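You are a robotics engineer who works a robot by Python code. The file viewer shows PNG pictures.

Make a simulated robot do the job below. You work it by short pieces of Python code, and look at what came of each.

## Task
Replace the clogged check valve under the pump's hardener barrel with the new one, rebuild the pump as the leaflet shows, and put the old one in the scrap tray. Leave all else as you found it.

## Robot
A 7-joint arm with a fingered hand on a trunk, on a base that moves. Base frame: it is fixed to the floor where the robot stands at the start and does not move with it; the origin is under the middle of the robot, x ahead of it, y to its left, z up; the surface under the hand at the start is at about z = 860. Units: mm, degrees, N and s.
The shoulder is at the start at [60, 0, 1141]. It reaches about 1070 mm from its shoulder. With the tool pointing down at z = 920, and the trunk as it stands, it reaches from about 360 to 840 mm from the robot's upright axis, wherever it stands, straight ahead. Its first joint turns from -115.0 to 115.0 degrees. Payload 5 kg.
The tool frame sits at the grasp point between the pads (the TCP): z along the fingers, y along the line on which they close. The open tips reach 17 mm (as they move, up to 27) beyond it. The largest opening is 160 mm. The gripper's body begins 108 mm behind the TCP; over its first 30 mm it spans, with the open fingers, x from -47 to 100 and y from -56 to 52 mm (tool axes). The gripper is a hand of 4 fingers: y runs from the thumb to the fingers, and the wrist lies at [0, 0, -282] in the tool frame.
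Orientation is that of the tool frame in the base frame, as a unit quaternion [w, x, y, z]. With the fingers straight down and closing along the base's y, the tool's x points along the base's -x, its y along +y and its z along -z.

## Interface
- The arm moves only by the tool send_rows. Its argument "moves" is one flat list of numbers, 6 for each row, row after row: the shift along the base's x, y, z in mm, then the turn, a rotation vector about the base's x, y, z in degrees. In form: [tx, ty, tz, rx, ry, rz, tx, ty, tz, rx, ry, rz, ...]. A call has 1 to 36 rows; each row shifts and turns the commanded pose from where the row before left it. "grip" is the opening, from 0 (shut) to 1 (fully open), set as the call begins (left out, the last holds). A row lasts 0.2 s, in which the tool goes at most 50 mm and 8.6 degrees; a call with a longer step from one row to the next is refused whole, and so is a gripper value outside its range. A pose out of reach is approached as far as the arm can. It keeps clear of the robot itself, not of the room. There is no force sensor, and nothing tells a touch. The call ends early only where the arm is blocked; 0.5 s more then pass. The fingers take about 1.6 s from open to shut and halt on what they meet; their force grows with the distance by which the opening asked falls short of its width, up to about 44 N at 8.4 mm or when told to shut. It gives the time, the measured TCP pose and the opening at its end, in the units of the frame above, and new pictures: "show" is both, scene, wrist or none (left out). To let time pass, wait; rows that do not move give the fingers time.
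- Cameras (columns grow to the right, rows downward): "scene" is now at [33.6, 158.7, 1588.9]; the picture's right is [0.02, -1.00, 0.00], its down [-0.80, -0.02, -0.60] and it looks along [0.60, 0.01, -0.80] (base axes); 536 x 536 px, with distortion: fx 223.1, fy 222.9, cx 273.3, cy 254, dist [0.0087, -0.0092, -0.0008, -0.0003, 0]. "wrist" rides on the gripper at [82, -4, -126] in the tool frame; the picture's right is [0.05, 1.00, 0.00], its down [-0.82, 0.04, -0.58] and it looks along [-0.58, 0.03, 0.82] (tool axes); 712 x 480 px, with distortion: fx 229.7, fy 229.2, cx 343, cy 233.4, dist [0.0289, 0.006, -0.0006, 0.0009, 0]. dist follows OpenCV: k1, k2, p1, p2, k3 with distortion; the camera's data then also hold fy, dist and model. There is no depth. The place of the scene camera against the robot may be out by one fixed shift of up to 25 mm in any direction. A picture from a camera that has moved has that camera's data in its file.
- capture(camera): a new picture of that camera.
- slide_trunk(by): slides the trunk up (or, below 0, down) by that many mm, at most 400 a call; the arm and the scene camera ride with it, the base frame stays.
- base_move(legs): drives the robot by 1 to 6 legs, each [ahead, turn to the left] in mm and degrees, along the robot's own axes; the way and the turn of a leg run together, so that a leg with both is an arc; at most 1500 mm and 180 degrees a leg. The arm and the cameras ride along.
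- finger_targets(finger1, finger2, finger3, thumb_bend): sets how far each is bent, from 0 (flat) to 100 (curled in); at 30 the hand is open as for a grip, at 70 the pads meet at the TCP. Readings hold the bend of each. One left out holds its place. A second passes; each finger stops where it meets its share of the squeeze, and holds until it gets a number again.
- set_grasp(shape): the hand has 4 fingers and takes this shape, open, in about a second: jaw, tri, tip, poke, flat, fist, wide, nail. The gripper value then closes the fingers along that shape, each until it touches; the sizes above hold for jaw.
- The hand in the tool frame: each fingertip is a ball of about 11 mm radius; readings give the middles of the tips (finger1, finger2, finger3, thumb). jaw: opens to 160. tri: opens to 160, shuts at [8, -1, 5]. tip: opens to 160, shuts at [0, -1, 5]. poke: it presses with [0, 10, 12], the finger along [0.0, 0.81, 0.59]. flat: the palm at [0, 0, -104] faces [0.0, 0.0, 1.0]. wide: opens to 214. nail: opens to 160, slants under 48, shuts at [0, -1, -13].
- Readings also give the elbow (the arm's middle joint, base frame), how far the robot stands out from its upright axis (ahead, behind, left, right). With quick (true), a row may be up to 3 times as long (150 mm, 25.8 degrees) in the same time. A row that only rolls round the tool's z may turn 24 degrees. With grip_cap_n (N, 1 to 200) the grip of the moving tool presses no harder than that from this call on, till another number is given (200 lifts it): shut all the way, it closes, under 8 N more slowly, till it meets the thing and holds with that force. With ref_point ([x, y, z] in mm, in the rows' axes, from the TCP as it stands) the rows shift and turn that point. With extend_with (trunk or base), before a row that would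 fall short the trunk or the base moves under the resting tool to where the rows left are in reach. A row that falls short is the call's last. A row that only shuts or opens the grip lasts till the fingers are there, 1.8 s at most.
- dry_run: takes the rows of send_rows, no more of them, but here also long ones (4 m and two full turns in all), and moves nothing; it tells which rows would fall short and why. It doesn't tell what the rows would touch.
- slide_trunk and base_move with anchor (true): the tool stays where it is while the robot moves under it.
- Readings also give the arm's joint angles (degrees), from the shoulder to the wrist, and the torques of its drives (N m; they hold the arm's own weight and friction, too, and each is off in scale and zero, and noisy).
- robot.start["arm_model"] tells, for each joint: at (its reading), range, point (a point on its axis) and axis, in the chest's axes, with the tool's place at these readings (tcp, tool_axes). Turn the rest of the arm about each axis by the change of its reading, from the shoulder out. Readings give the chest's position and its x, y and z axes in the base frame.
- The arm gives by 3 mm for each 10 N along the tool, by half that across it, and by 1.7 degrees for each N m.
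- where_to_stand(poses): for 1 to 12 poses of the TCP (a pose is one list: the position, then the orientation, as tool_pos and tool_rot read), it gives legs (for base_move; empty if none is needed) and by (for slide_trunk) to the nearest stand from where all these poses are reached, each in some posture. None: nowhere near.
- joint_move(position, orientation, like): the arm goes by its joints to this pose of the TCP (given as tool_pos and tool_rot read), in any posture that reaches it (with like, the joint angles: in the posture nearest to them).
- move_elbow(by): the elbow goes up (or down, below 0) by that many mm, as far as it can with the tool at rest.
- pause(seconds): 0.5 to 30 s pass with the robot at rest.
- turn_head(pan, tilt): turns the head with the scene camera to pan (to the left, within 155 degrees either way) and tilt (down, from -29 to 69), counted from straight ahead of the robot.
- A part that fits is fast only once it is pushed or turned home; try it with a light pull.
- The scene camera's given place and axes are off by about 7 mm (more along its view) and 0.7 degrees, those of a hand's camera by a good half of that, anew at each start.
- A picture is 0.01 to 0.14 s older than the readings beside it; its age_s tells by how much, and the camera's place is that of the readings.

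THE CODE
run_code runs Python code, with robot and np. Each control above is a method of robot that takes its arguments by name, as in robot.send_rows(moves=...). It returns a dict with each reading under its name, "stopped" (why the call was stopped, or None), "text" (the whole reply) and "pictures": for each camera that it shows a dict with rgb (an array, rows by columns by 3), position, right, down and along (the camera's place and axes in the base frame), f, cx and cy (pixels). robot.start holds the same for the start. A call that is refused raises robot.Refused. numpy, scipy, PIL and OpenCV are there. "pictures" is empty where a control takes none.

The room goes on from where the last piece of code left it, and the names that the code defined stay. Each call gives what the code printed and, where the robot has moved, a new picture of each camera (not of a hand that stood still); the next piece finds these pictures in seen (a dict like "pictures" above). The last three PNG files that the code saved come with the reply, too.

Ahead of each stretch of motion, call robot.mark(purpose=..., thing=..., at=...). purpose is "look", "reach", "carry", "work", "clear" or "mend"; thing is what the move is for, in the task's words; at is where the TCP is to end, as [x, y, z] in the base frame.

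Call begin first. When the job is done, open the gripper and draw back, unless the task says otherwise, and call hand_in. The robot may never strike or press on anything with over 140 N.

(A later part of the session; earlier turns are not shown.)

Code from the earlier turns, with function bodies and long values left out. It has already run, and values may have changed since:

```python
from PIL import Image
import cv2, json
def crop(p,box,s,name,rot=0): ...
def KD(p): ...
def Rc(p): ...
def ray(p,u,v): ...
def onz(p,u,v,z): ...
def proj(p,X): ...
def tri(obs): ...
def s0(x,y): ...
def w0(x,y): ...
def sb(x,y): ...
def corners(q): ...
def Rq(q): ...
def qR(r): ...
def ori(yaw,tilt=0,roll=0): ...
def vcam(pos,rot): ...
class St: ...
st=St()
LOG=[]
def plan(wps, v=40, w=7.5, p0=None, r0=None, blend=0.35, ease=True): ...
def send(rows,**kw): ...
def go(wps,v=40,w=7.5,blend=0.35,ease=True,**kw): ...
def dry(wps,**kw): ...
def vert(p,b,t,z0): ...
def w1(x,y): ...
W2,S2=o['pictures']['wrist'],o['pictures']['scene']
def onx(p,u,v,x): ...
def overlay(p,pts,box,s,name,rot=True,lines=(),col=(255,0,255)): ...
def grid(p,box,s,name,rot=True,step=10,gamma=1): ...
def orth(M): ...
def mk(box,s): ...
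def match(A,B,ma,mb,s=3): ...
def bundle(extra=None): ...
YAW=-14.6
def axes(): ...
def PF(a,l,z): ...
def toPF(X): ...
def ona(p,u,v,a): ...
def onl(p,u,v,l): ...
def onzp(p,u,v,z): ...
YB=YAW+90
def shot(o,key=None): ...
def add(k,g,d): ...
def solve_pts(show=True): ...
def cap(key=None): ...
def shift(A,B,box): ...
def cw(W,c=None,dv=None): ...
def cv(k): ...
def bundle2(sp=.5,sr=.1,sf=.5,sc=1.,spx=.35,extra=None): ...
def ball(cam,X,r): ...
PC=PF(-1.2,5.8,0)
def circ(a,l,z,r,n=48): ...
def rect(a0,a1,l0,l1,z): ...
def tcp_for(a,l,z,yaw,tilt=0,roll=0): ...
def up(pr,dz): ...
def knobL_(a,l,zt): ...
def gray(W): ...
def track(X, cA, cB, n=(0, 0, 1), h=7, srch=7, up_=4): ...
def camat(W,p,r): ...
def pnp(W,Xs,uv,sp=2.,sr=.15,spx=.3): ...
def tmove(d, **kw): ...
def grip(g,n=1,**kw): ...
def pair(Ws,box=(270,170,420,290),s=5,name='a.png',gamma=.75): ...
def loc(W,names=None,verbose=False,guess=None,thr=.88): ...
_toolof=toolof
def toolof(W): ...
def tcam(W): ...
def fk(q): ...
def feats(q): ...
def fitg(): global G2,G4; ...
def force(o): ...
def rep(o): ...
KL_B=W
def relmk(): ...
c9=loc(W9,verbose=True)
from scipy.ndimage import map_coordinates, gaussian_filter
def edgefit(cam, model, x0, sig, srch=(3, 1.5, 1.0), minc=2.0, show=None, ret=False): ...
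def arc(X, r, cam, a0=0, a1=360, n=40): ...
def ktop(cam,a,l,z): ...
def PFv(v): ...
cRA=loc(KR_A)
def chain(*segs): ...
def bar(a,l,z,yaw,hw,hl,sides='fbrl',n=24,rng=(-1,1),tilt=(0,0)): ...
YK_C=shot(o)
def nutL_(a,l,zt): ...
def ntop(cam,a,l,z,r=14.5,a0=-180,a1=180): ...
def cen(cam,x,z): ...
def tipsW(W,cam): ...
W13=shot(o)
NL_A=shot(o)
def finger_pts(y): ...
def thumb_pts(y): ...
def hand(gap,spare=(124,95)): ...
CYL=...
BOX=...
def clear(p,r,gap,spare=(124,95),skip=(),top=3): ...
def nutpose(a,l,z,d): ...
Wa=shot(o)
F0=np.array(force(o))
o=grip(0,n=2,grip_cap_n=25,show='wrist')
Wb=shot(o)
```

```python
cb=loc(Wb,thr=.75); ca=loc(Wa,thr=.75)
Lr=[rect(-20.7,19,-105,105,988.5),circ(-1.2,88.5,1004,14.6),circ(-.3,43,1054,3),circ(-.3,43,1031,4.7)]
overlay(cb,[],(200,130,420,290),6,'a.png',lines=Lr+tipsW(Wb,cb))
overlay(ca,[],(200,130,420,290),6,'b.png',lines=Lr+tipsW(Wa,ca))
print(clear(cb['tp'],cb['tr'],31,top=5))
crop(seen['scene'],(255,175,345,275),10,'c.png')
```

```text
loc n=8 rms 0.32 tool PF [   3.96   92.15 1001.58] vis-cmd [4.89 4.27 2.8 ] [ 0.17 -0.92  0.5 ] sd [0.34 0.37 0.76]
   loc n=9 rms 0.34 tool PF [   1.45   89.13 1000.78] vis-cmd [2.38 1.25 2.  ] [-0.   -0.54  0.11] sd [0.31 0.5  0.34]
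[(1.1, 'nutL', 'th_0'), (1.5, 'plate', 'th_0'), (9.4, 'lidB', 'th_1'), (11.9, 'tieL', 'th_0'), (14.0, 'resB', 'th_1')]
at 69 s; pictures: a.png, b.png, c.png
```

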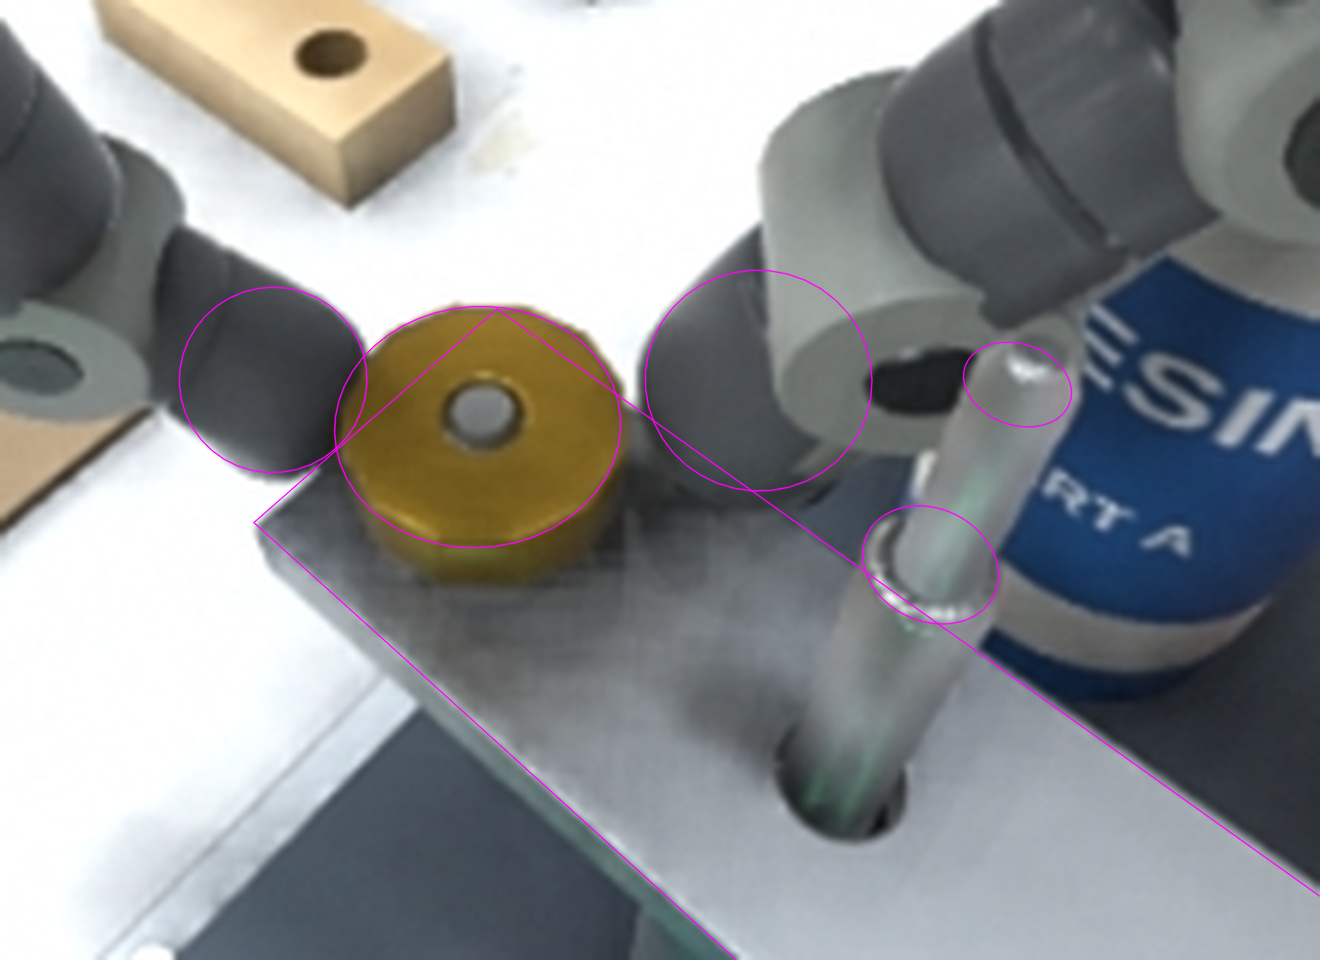

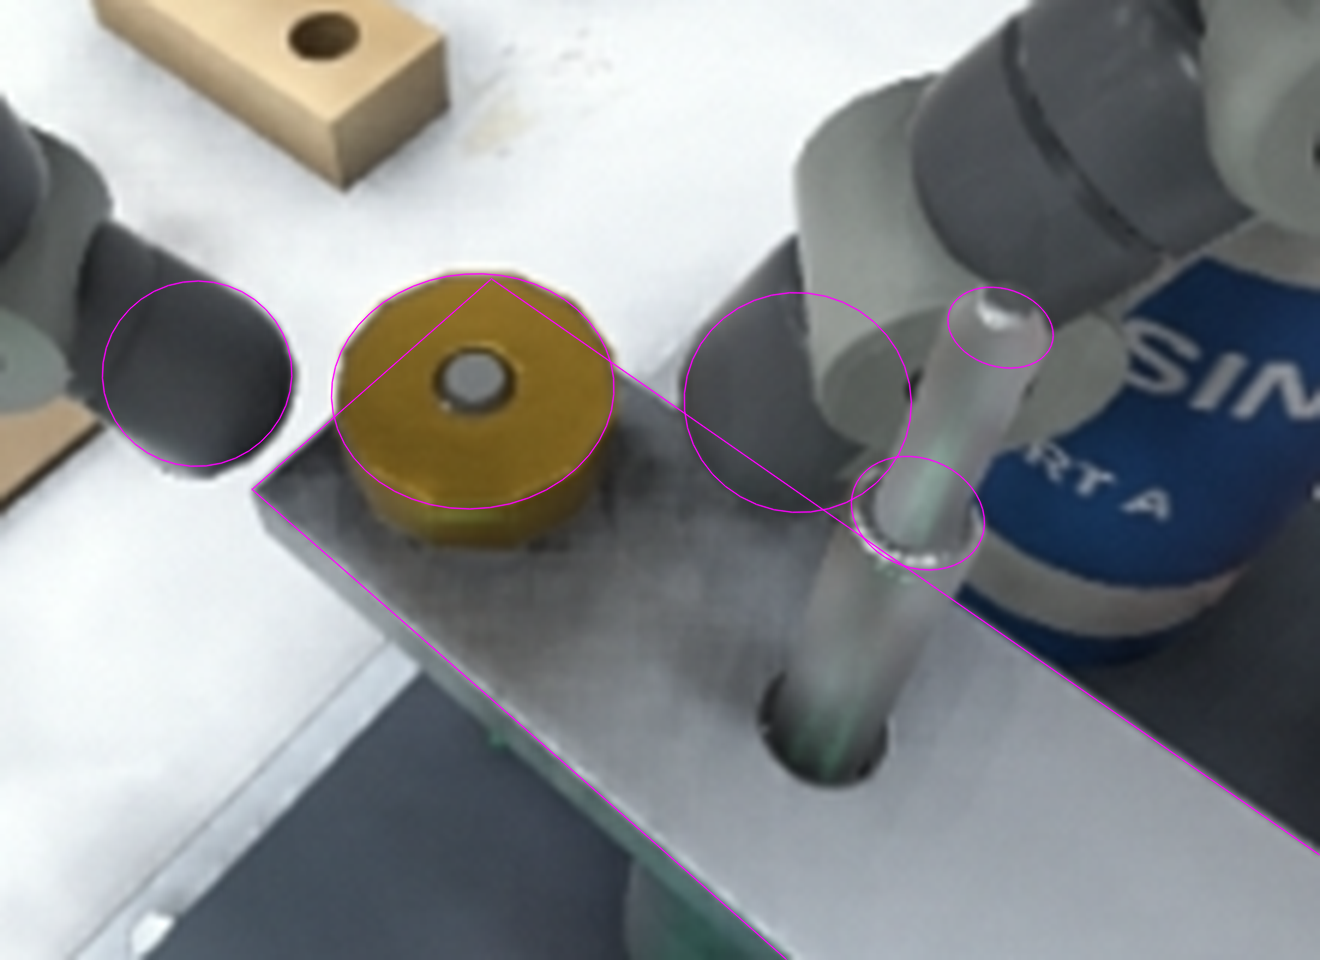

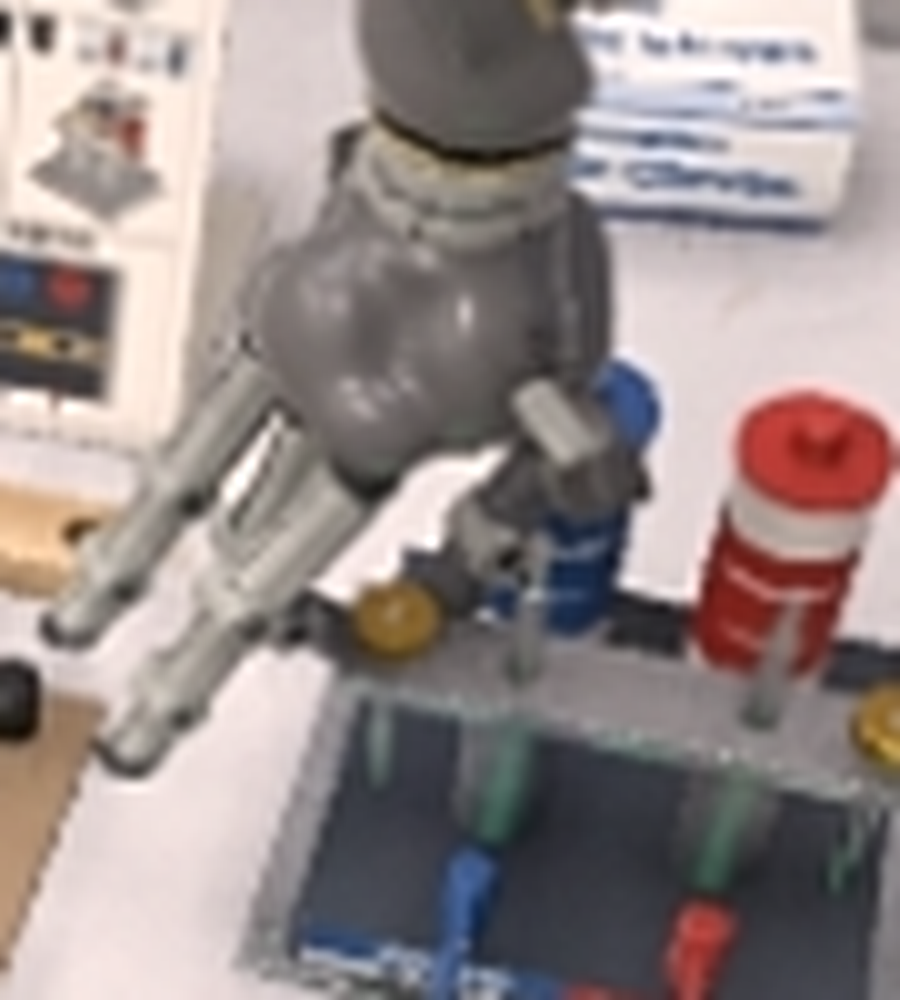

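```python
robot.mark(purpose='mend',thing='left nut',at=[round(x) for x in nutpose(-1.2,88.5,999.3,-20)[0]])
o=go([nutpose(-1.2,88.5,999.3,-20)],v=8,w=8,grip=0.26,show='wrist'); Wa=shot(o); F0=np.array(force(o))
robot.mark(purpose='work',thing='left nut',at=[round(x) for x in st.p])
o=grip(0,n=2,grip_cap_n=30,show='wrist'); Wb=shot(o); print(np.array(force(o))-F0); cb=loc(Wb,thr=.8)
pair([Wa,Wb],box=(280,180,410,280),s=6)
```

```text
t 70.5 cmd PF [ -0.8  88.1 999.1] err [0.3 1.  1.1] gap 41.2 Fup [-3.1, 0.7] J7 -134.5 T567 [0.25, 0.17, 0.03] T1 0.06 stop None
   cam-tool err [-0.55 -0.39  1.91] [ 0.14  0.11 -0.12] PF [  -1.2   87.5 1001. ] tips [[29.7, 124.7, -14.8], [0.4, 32.0, 7.3], [-29.8, 124.9, -14.8], [-0.8, -33.9, 4.9]] bend [2.0, 59.0, 1.0, 60.0]
t 71.8 cmd PF [ -0.8  88.1 999.1] err [0.8 1.1 1.2] gap 26.7 Fup [0.9, 1.6] J7 -134.6 T567 [0.23, 0.35, 0.05] T1 0.26 stop None
   cam-tool err [1.27 0.28 1.83] [0.12 0.05 0.06] PF [   0.3   88.7 1000.9] tips [[29.9, 119.1, -10.9], [0.1, 25.1, 6.7], [-30.2, 118.7, -9.5], [0.2, -24.8, 4.1]] bend [7.0, 63.0, 7.0, 63.0]
[4.  0.9]
   loc n=10 rms 0.30 tool PF [  -0.81   87.83 1000.51] vis-cmd [ 0.   -0.23  1.43] [ 0.17  0.06 -0.04] sd [0.36 0.26 0.69]
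at 72 s; pictures: scene, wrist, a.png
```

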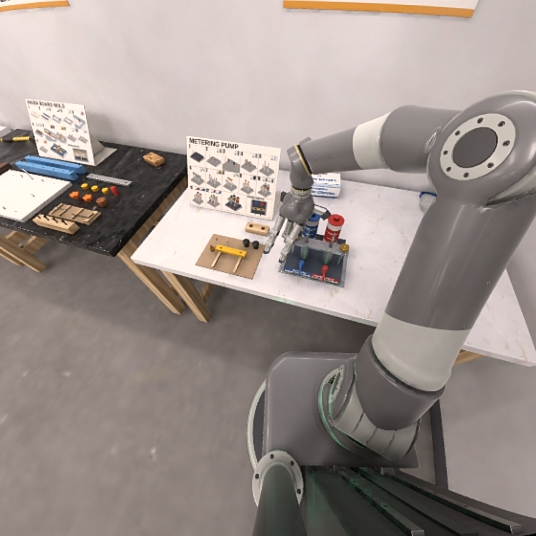

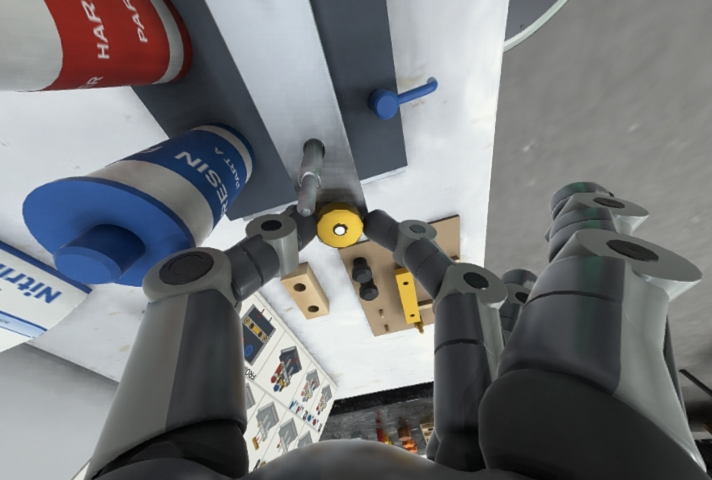

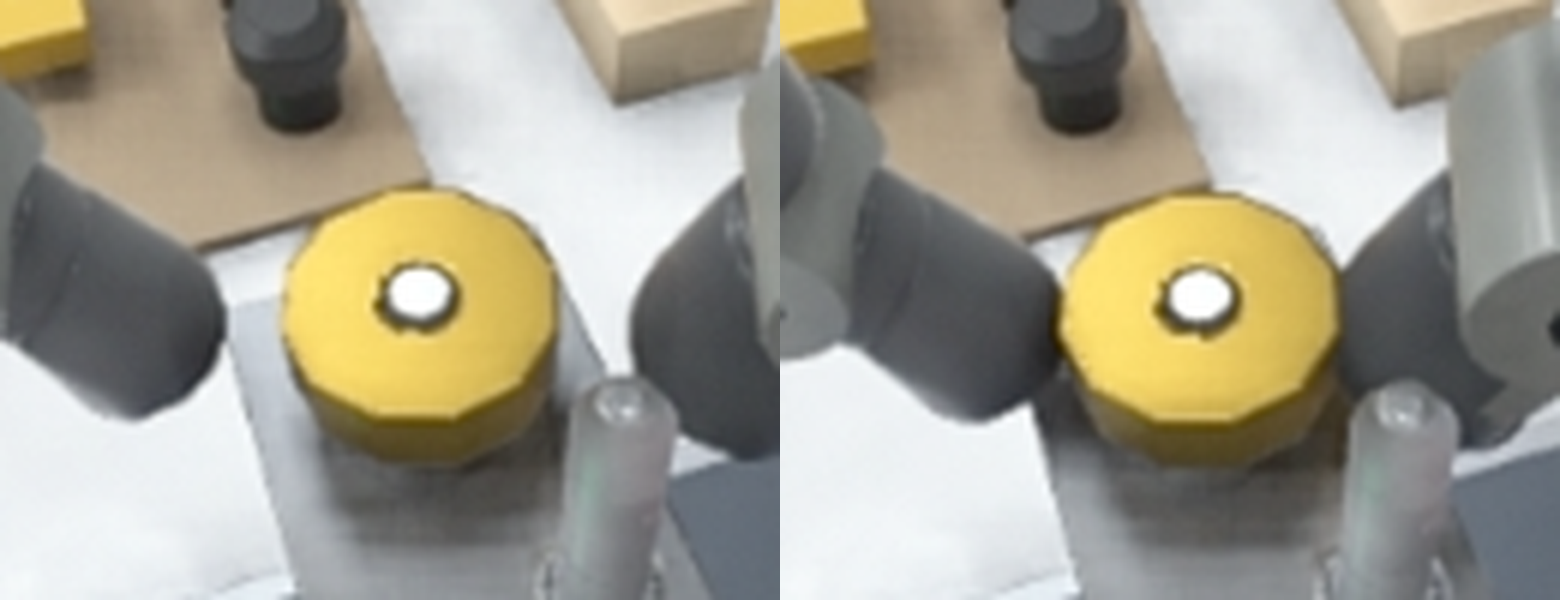

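```python
NL_A=Wb
o=go([nutpose(-1.2,88.5,1001.0,18)],w=7,show='wrist'); Wc=shot(o); print(np.array(force(o))-F0,o['joint angles']); cc=loc(Wc,thr=.8)
pair([Wb,Wc],box=(280,180,410,280),s=6)
```

```text
t 73.7 cmd PF [  -0.8   88.3 1000.8] err [1.  1.6 1.1] gap 22.6 Fup [-4.2, 4.5] J7 -168.4 T567 [-0.5, 0.65, -0.4] T1 1.46 stop None
   cam-tool err [0.87 0.45 1.32] [ 0.36  0.04 -0.46] PF [  -0.1   89.  1002.1] tips [[30.4, 107.4, -2.0], [-0.2, 22.4, 7.5], [-29.8, 103.9, 0.1], [0.1, -22.4, 3.6]] bend [16.0, 64.0, 20.0, 64.0]
[-1.1  3.8] [28.9, 31.4, 52.6, 104.6, -46.8, 71.6, -168.4]
   loc n=9 rms 0.54 tool PF [  -0.33   89.89 1000.9 ] vis-cmd [0.48 1.56 0.12] [ 0.33  0.03 -0.52] sd [0.42 0.28 0.57]
at 74 s; pictures: scene, wrist, a.png
```

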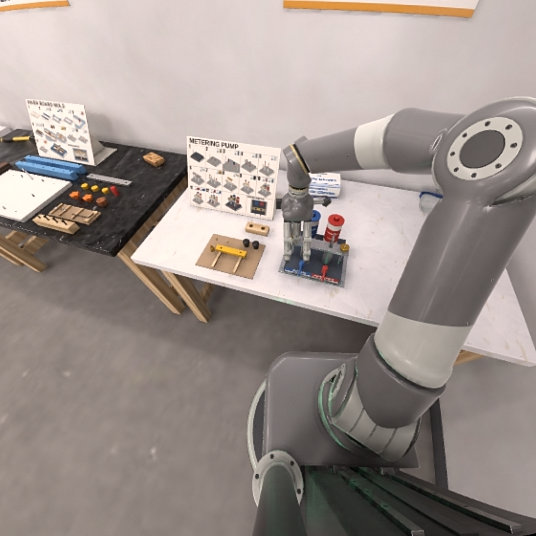

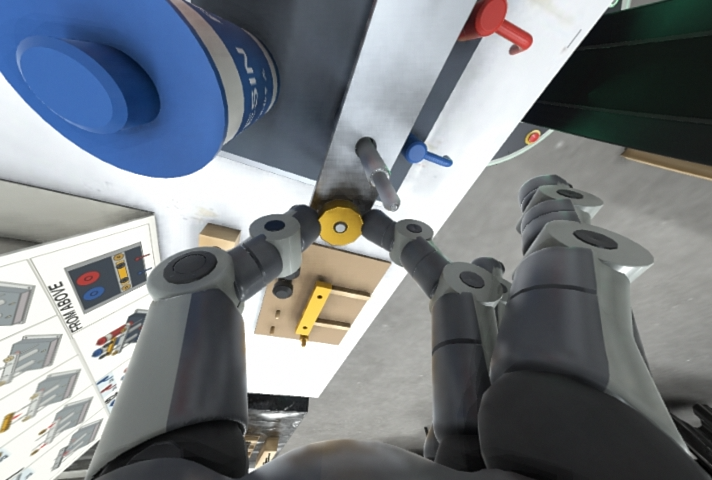

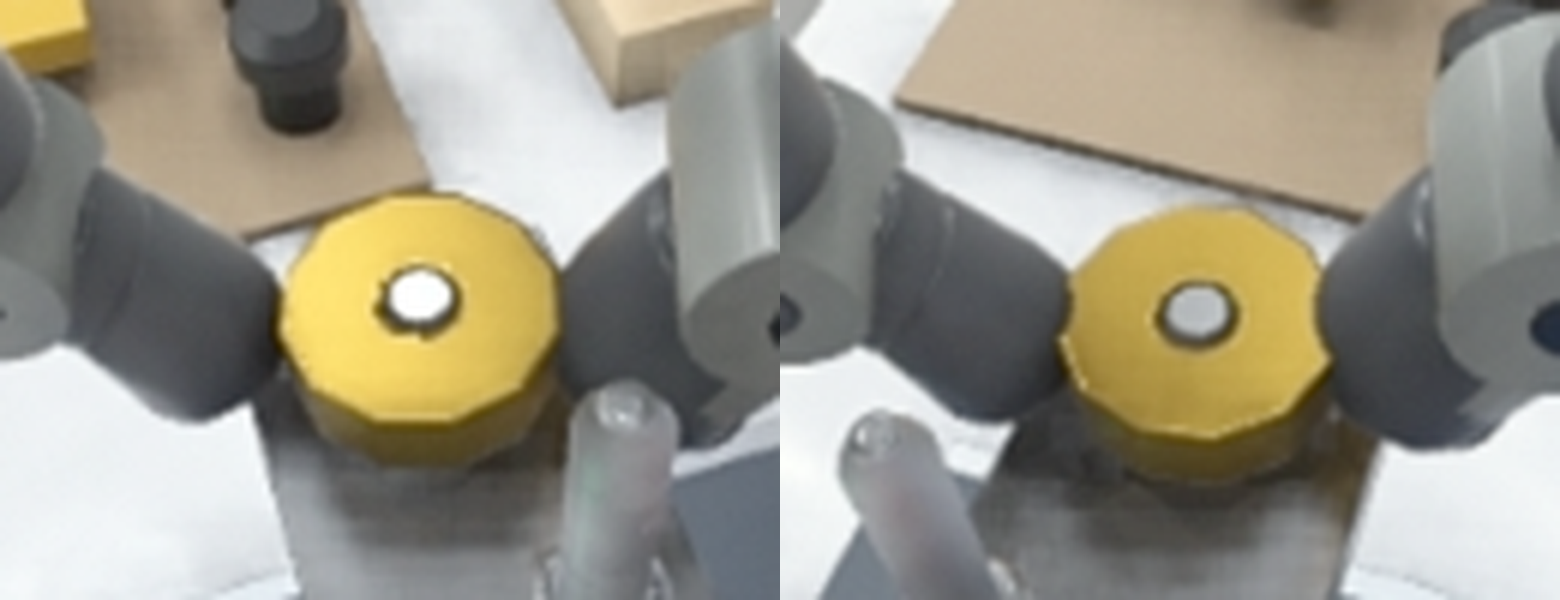

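```python
def topview(cam,a,l,z,half=20,s=9):
    t=np.arange(-half*s,half*s)/s; Lg,Ag=np.meshgrid(-t,-t); A,L=axes()
    X=PF(a,l,z)+Ag.reshape(-1,1)*A+Lg.reshape(-1,1)*L
    m=proj(cam,X).reshape(len(t),len(t),2).astype(np.float32); return cv2.remap(cam['rgb'],m[...,0],m[...,1],cv2.INTER_LANCZOS4)
ims=[]
for o_ in LOG:
    if 'wrist' in o_['pictures'] and o_['time']>55:
        W=o_['pictures']['wrist']; W['free']=False; c=cw(W)
        import io,contextlib
        with contextlib.redirect_stdout(io.StringIO()):
            W2_=dict(W,cmd=_toolof(W)); c=loc(W2_,thr=.78)
        im=topview(c,-1.2,88.5,1004); cv2.putText(im,str(o_['time']),(5,20),0,.7,(255,0,255),2); ims.append(im)
while len(ims)%4: ims.append(ims[0]*0)
Image.fromarray(np.concatenate([np.concatenate(ims[i:i+4],1) for i in range(0,len(ims),4)])).save('a.png')
```

```text
at 74 s; pictures: a.png
```

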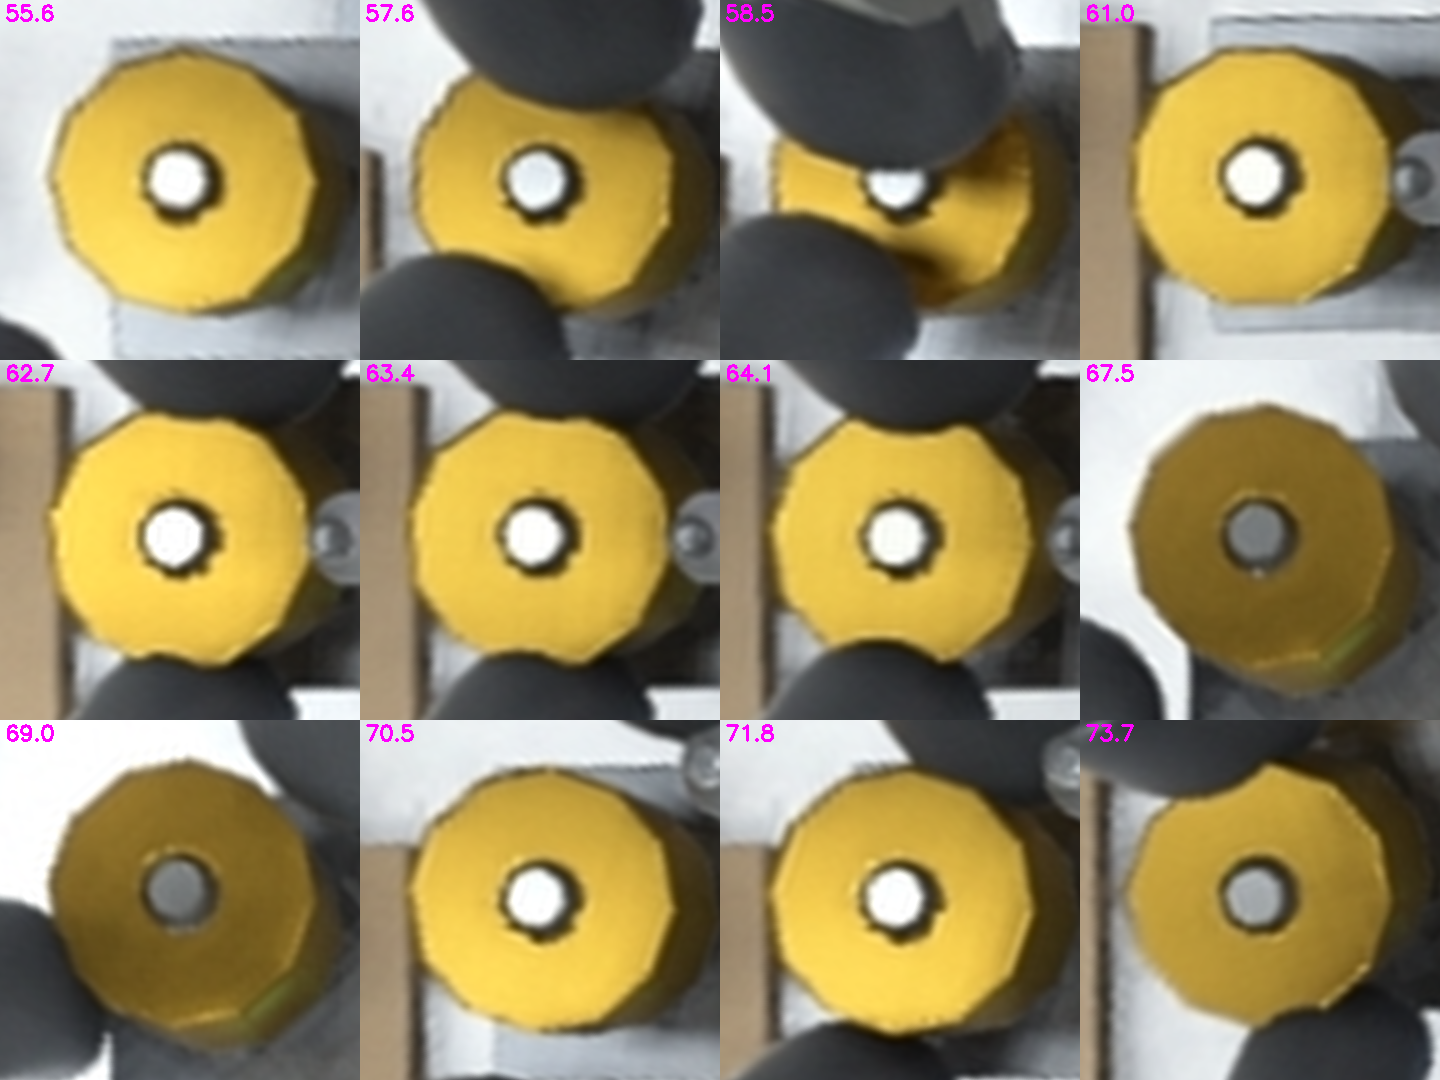

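```python
def poly12(C,r,ph,cam,skip=35):
    d=cam['position']-C; b=np.degrees(np.arctan2(d[1],d[0])); out=[]
    for k in range(12):
        t0=YAW-90+ph+30*k; m=(t0+15-b+180)%360-180
        if skip and abs(abs(m)-90)<skip: continue
        v=lambda t:C+r*np.array([np.cos(np.radians(t)),np.sin(np.radians(t)),0])
        out.append(v(t0)+np.linspace(.2,.8,5)[:,None]*(v(t0+30)-v(t0)))
    return out
def nutfit(c,a,l,z,skip=35):
    best=None
    img=[gaussian_filter(c['rgb'][...,i].astype(float),.5) for i in range(3)]
    with contextlib.redirect_stdout(io.StringIO()):
        x=ntop(c,a,l,z)
        res=[]
        for ph in range(0,30,6):
            sel=[k for k in range(12) if not(skip and abs(abs(((YAW-90+ph+30*k+15-np.degrees(np.arctan2(*(c['position']-PF(a,l,z))[1::-1]))+180)%360-180))-90)<skip)]
            f=lambda y:[poly12(PF(y[0],y[1],z),y[2],y[3],c,0)[k] for k in sel]
            y=edgefit(c,f,[x[0],x[1],15,ph],[1,1,.3,10],srch=(1.2,.8,.6))
            sc=0
            for L in f(y):
                q=proj(c,L); t=q[-1]-q[0]; t/=np.linalg.norm(t); n=np.array([-t[1],t[0]])
                sc+=np.linalg.norm([map_coordinates(im,(q+.4*n).T[::-1],order=3)-map_coordinates(im,(q-.4*n).T[::-1],order=3) for im in img],axis=0).mean()/len(sel)
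            res.append((sc,y))
        y=max(res,key=lambda t:t[0])[1]
        xr_=edgefit(c,lambda x:[arc(PF(x[0],x[1],z),x[2],c,-180,180,30)],[y[0],y[1],3.1],[1,1,.2],srch=(1.2,.8,.6))
    d=PF(y[0],y[1],z)-c['position']; h=np.hypot(*d[:2]); off=(PF(xr_[0],xr_[1],z)-PF(y[0],y[1],z))[:2]@d[:2]/h
    print('nut',y[:3].round(2),'angle %.1f'%(y[3]%30),'rod end above nut %.2f'%(off*-d[2]/h),'r %.2f'%xr_[2]); return y
CN={}
for o_ in LOG:
    if 'wrist' in o_['pictures'] and o_['time']>55 and o_['time']!=58.5:
        W=o_['pictures']['wrist']
        with contextlib.redirect_stdout(io.StringIO()): c=loc(dict(W,cmd=_toolof(W)),thr=.78)
        CN[o_['time']]=c; print(o_['time'],end=' '); nutfit(c,-1.2,88.5,1004)
print('right nut'); nutfit(cRA,-.5,-87.7,1004,0); nutfit(c9,-.5,-87.7,1004,0)
```

```text
55.6 nut [-1.2  88.57 14.88] angle 29.4 rod end above nut 0.40 r 2.99
57.6 nut [-1.41 88.49 15.  ] angle 12.7 rod end above nut 0.68 r 3.02
61.0 nut [-0.85 88.34 14.45] angle 17.0 rod end above nut 1.13 r 3.04
62.7 nut [-1.17 88.41 14.48] angle 19.6 rod end above nut 1.19 r 3.09
63.4 nut [-1.08 88.47 14.49] angle 19.9 rod end above nut 1.16 r 3.01
64.1 nut [-0.98 88.33 14.45] angle 25.1 rod end above nut 0.90 r 3.00
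67.5 nut [-0.76 88.48 14.87] angle 26.0 rod end above nut 0.97 r 2.94
69.0 nut [-0.56 88.52 15.  ] angle 26.9 rod end above nut 1.11 r 2.97
70.5 nut [-0.99 88.29 14.63] angle 25.0 rod end above nut 0.98 r 3.04
71.8 nut [-1.23 88.25 14.57] angle 25.1 rod end above nut 1.24 r 3.06
73.7 nut [-0.65 88.58 14.81] angle 26.0 rod end above nut 0.78 r 2.99
right nut
nut [ -0.21 -87.65  15.23] angle 0.1 rod end above nut 1.80 r 3.01
nut [ -0.44 -87.64  15.34] angle 29.6 rod end above nut 3.12 r 3.00
at 74 s; pictures: none, as the robot has not moved
```

```python
robot.mark(purpose='work',thing='left nut',at=[round(x) for x in nutpose(-1.1,88.4,997.5,-4)[0]])
o=grip(0.26,show='wrist'); Wa=shot(o); ca=loc(Wa,thr=.8); nutfit(ca,-1.1,88.4,1004,0)
o=go([nutpose(-1.1,88.4,997.3,-4)],v=8,w=8,show='wrist'); Wa=shot(o); F0=np.array(force(o))
o=grip(0,n=3,grip_cap_n=40,show='wrist'); Wb=shot(o); print(np.array(force(o))-F0); cb=loc(Wb,thr=.8); nutfit(cb,-1.1,88.4,1004)
pair([Wa,Wb],box=(280,180,410,280),s=6)
```

```text
t 75.2 cmd PF [  -0.8   88.3 1000.8] err [ 0.1  0.2 -0.1] gap 40.8 Fup [-1.5, 1.2] J7 -168.6 T567 [0.02, 0.2, 0.05] T1 0.23 stop None
   cam-tool err [-0.16 -0.25  0.68] [ 0.14 -0.03 -0.04] PF [  -0.9   88.  1001.5] tips [[30.1, 123.3, -12.9], [0.0, 31.3, 7.3], [-30.4, 123.8, -14.0], [0.6, -34.4, 4.5]] bend [2.0, 59.0, 3.0, 59.0]
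   loc n=8 rms 0.54 tool PF [  -0.93   88.55 1000.78] vis-cmd [-0.12  0.22  0.  ] [ 0.17 -0.04 -0.12] sd [0.45 0.29 0.61]
nut [-0.71 88.67 14.86] angle 28.2 rod end above nut 0.50 r 2.99
t 76.4 cmd PF [ -0.7  88.1 997.1] err [ 0.5 -1.2  0.9] gap 41.1 Fup [-2.7, 2.4] J7 -148.7 T567 [0.21, 0.1, -0.01] T1 -0.1 stop None
   cam-tool err [ 1.22 -0.83  1.17] [-0.02  0.02 -0.2 ] PF [  0.7  87.6 998.3] tips [[30.1, 123.3, -12.9], [0.0, 31.3, 7.3], [-30.3, 123.9, -15.2], [0.6, -34.4, 4.5]] bend [2.0, 59.0, 2.0, 59.0]
t 77.8 cmd PF [ -0.7  88.1 997.1] err [-0.3  1.   2.6] gap 27.8 Fup [0.0, 1.6] J7 -148.9 T567 [-0.16, 0.07, 0.0] T1 0.49 stop None
   cam-tool err [0.26 0.3  2.07] [ 0.12 -0.02 -0.09] PF [ -0.5  88.4 999.1] tips [[30.0, 118.3, -8.8], [-0.2, 22.5, 5.8], [-30.1, 117.1, -7.5], [0.4, -25.7, 3.4]] bend [6.0, 64.0, 7.0, 63.0]
[ 2.7 -0.8]
   loc n=8 rms 0.30 tool PF [ -0.78  88.49 998.47] vis-cmd [-0.09  0.42  1.39] [ 0.18 -0.   -0.04] sd [0.35 0.37 0.73]
nut [-1.09 88.19 14.43] angle 25.9 rod end above nut 1.16 r 3.08
at 78 s; pictures: scene, wrist, a.png
```

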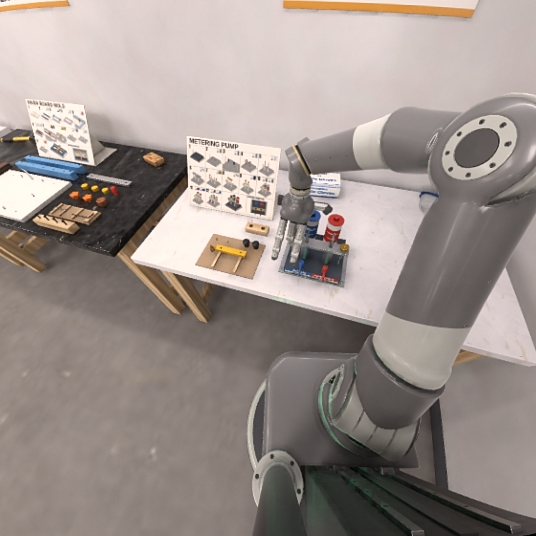

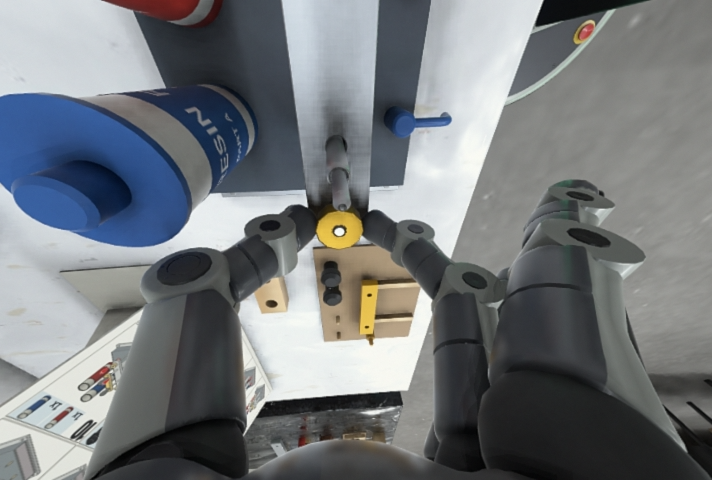

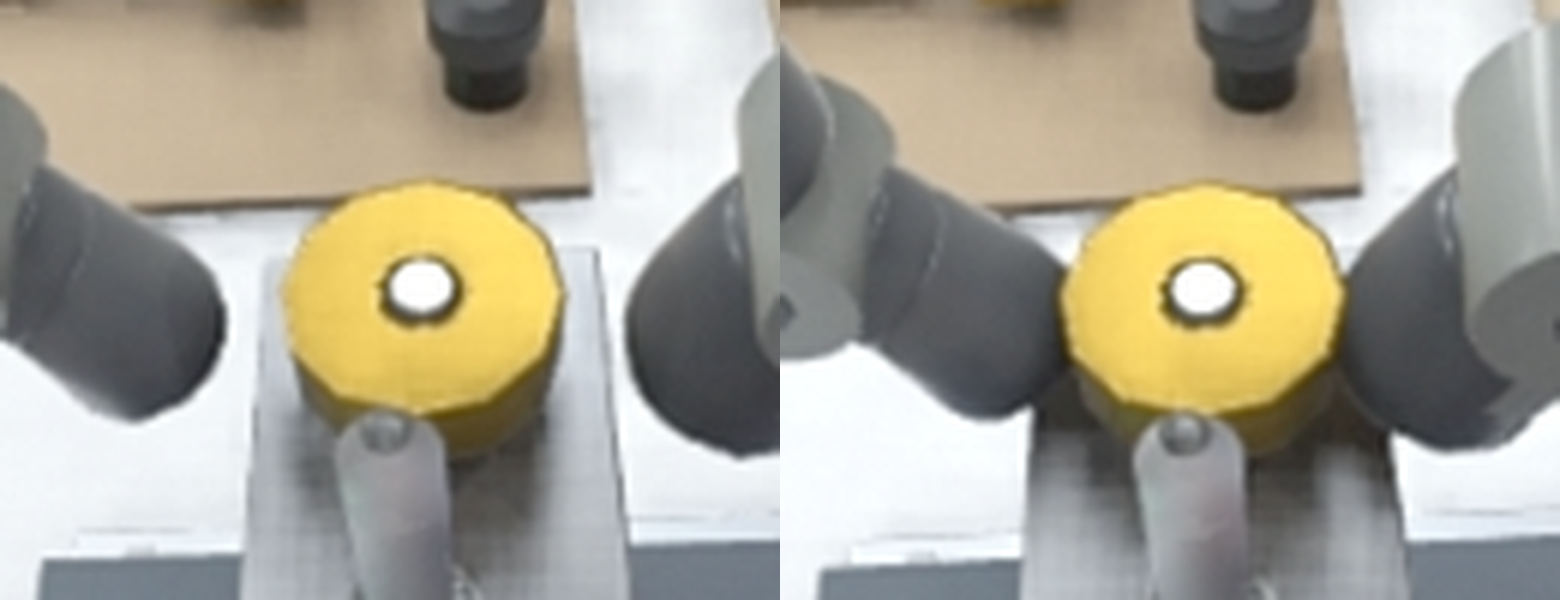

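```python
NL_A=Wb; NL=(st.p.copy(),st.r)
o=send([[0,0,dz,0,0,0] for dz in (0.5,0.5,0.5,1.5,1.5,1.5,1.5)],show='wrist'); Wc=shot(o); print(np.array(force(o))-F0); cc=loc(Wc,thr=.8); nutfit(cc,-1.1,88.4,1004)
pair([Wb,Wc],box=(280,180,410,280),s=6)
```

```text
t 79.7 cmd PF [  -0.7   88.1 1004.6] err [ 0.3  0.4 -2.4] gap 24.5 Fup [-12.4, -8.8] J7 -149.2 T567 [0.05, 0.13, -0.1] T1 0.42 stop None
   cam-tool err [ 0.04  1.98 -2.56] [ 0.06  0.15 -0.06] PF [  -1.1   90.  1002. ] tips [[28.9, 116.2, -8.3], [0.1, 21.7, 5.8], [-30.1, 117.1, -7.5], [-0.4, -24.5, 4.1]] bend [7.0, 64.0, 8.0, 63.0]
[ -9.7 -11.2]
   loc n=7 rms 0.24 tool PF [  -0.96   88.53 1002.45] vis-cmd [-0.27  0.46 -2.13] [ 0.08  0.17 -0.05] sd [0.37 0.36 0.75]
nut [-0.79 88.64 14.51] angle 28.5 rod end above nut 0.96 r 3.03
at 80 s; pictures: scene, wrist, a.png
```

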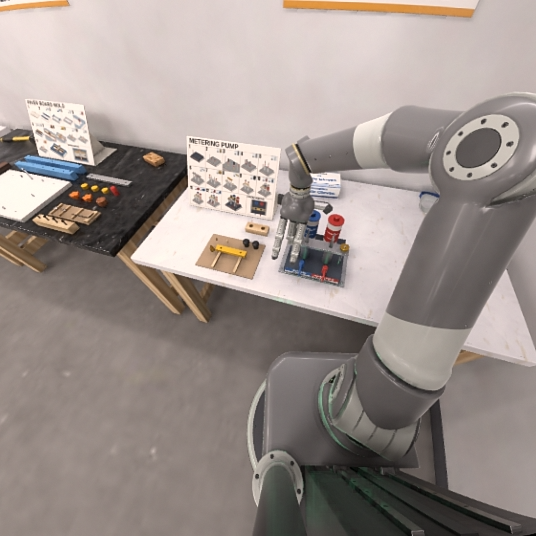

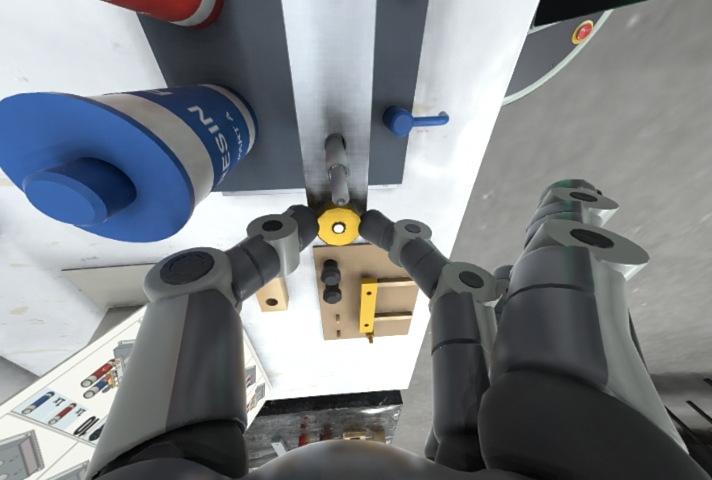

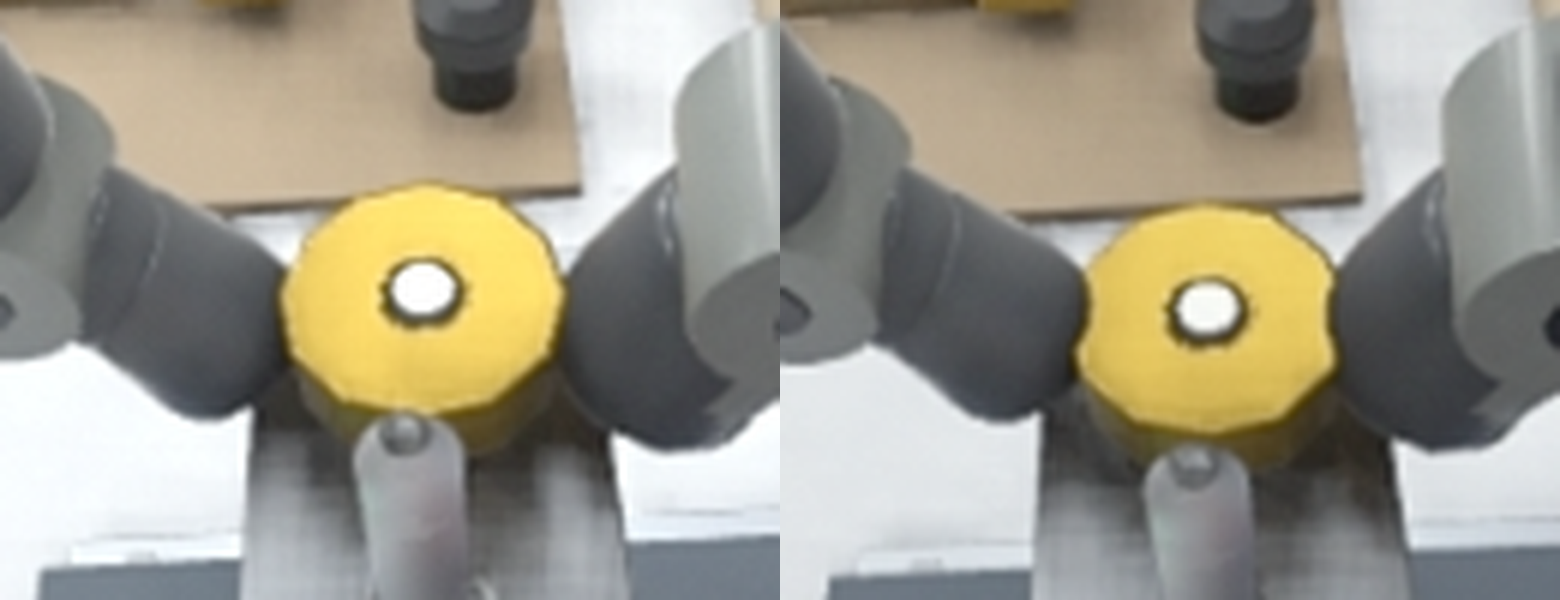

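```python
gt=grid(YK_C,(270,190,410,260),10,'a.png',gamma=.6); print(YK_C['tips'])
gt2=grid(W13,(260,190,420,260),9,'b.png',gamma=.5); print(W13['tips'])
gt3=grid(KL_B,(270,190,410,260),10,'c.png',gamma=.5); print(KL_B['tips'])
```

```text
[[ 30.6  29.6   5.4]
 [ -0.3  30.2   6.8]
 [-29.2  30.3   7.3]
 [  0.4 -31.2   3.8]]
[[ 29.8 124.8 -15.2]
 [  0.5  33.4   7.2]
 [-30.  124.9 -14.7]
 [ -0.1 -35.3   4.5]]
[[ 29.7 108.3  -1. ]
 [  0.4  21.6   6. ]
 [-29.7 107.2  -0.7]
 [ -0.6 -22.6   2.6]]
at 80 s; pictures: a.png, b.png, c.png
```

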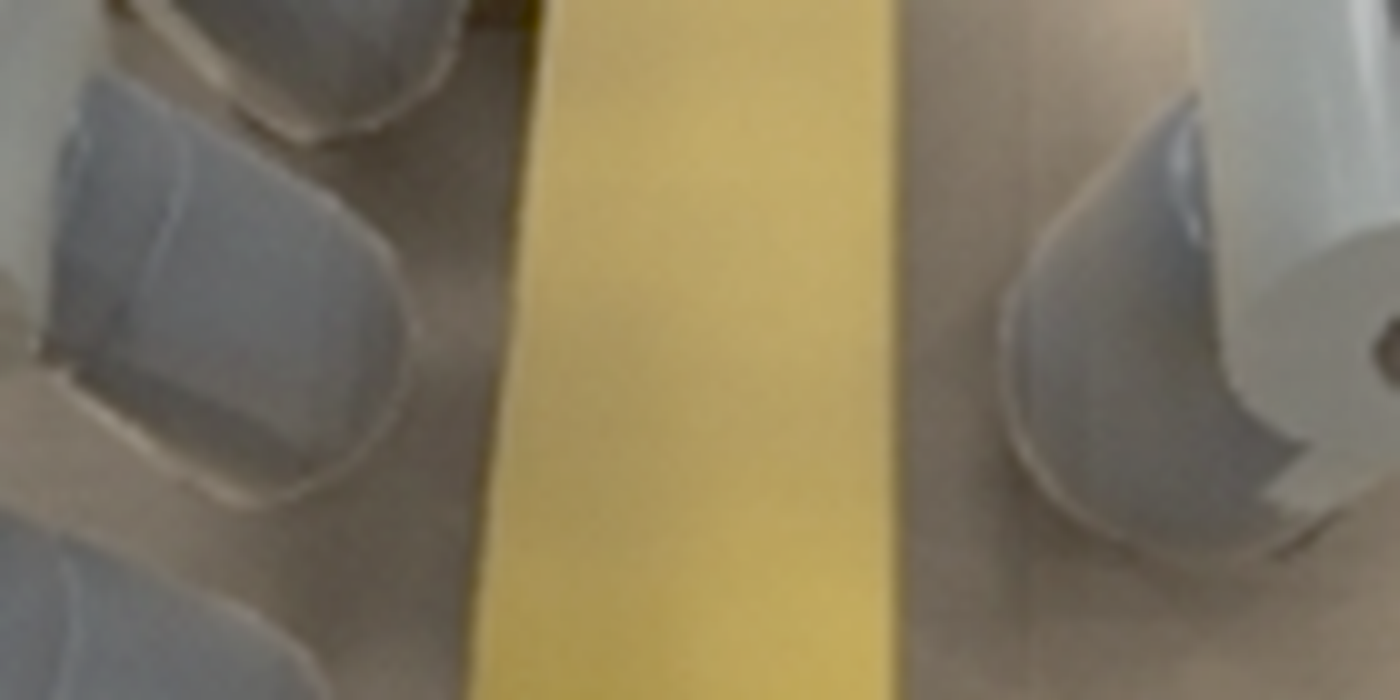

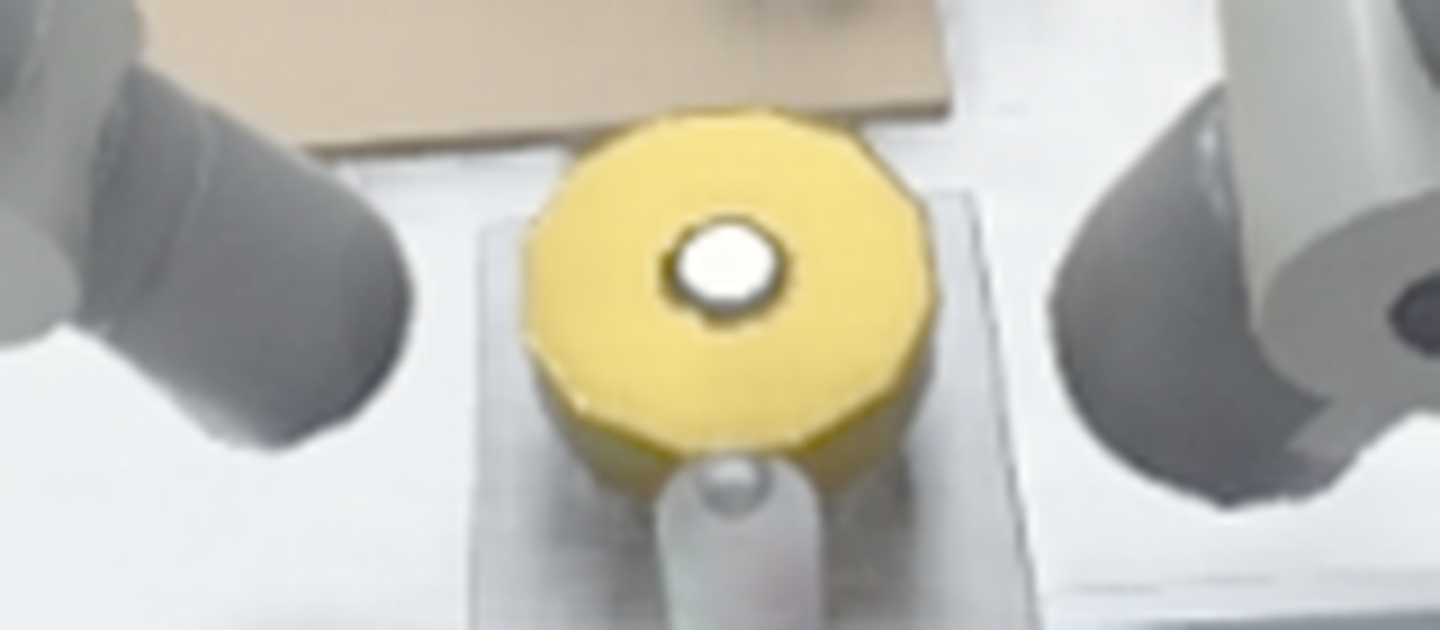

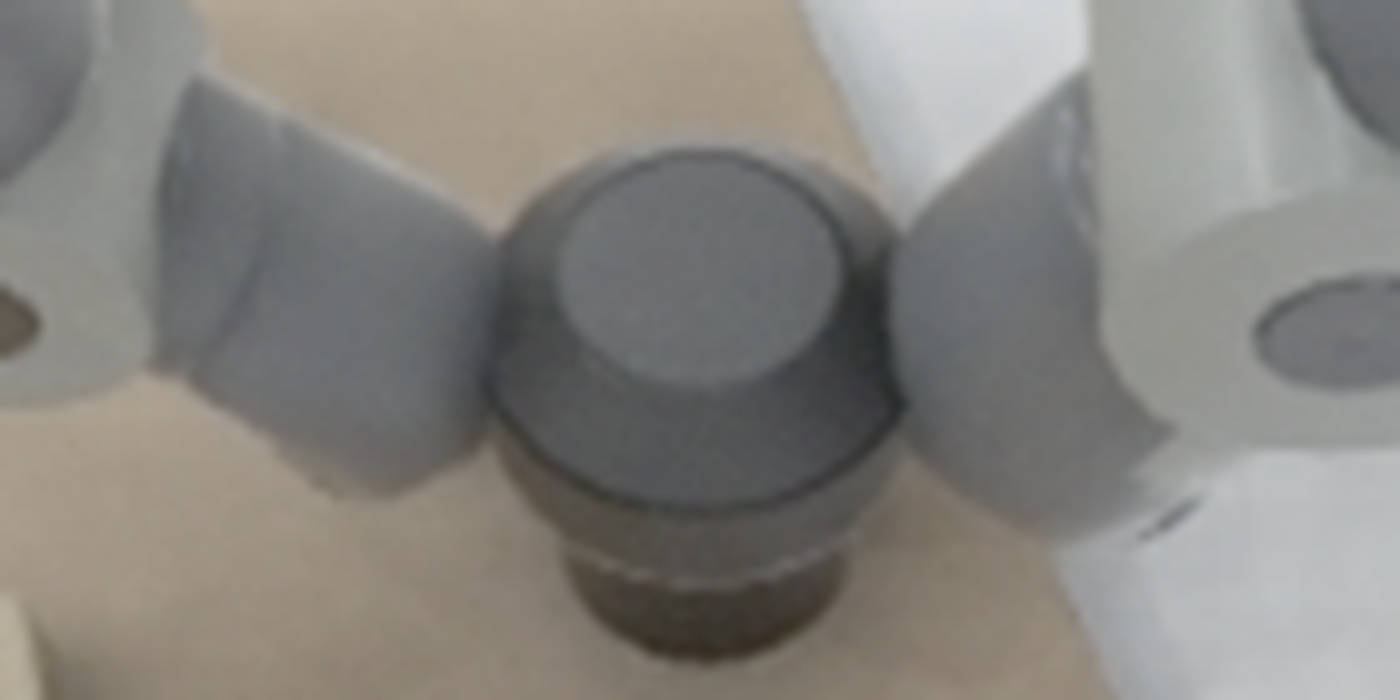

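```python
def npose(a,l,z,d,roll=0): p_,r_=tcp_for(a,l,z,YB+d,0,roll); return p_-PFv([0,.3,.5]),r_
robot.mark(purpose='work',thing='left nut',at=[round(x) for x in npose(-1.1,88.4,1002.5,-49)[0]])
o=go([npose(-1.1,88.4,1006.5,-10),npose(-1.1,88.4,1006.5,-49)],v=8,w=8,grip=0.235,show='wrist'); Wa=shot(o); F0=np.array(force(o))
o=go([npose(-1.1,88.4,1002.3,-49)],v=2.2,ease=False,show='wrist'); Wb=shot(o); print(np.array(force(o))-F0); cb=loc(Wb,thr=.78); nutfit(cb,-1.1,88.4,1004,0)
pair([Wa,Wb],box=(270,180,410,280),s=5.5)
```

```text
t 81.7 cmd PF [  -0.8   87.8 1006.3] err [0.4 0.5 1.3] gap 36.3 Fup [0.0, 1.3] J7 -105.1 T567 [-0.07, -0.03, -0.06] T1 0.2 stop None
   cam-tool err [ 0.54 -0.37  0.29] [ 0.16  0.1  -0.05] PF [  -0.2   87.6 1006.6] tips [[29.9, 120.6, -11.2], [0.3, 28.9, 7.5], [-29.5, 124.6, -15.9], [-0.3, -31.0, 3.9]] bend [3.0, 60.0, 1.0, 61.0]
t 82.4 cmd PF [  -0.8   87.8 1002.1] err [-0.3 -1.2  1.7] gap 36.2 Fup [-0.3, 2.8] J7 -104.8 T567 [0.02, 0.16, 0.09] T1 -0.22 stop None
   cam-tool err [1.52 0.85 2.73] [ 0.11 -0.04 -0.02] PF [   0.4   89.  1004.8] tips [[29.9, 120.6, -11.2], [0.3, 28.9, 7.5], [-29.5, 124.6, -15.9], [-0.3, -31.0, 3.9]] bend [3.0, 60.0, 1.0, 61.0]
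[-0.3  1.5]
   loc n=9 rms 0.37 tool PF [  -0.42   88.36 1003.66] vis-cmd [0.42 0.56 1.56] [0.08 0.   0.12] sd [0.37 0.56 0.36]
nut [-0.67 88.6  14.84] angle 0.5 rod end above nut 0.84 r 2.92
at 82 s; pictures: scene, wrist, a.png
```

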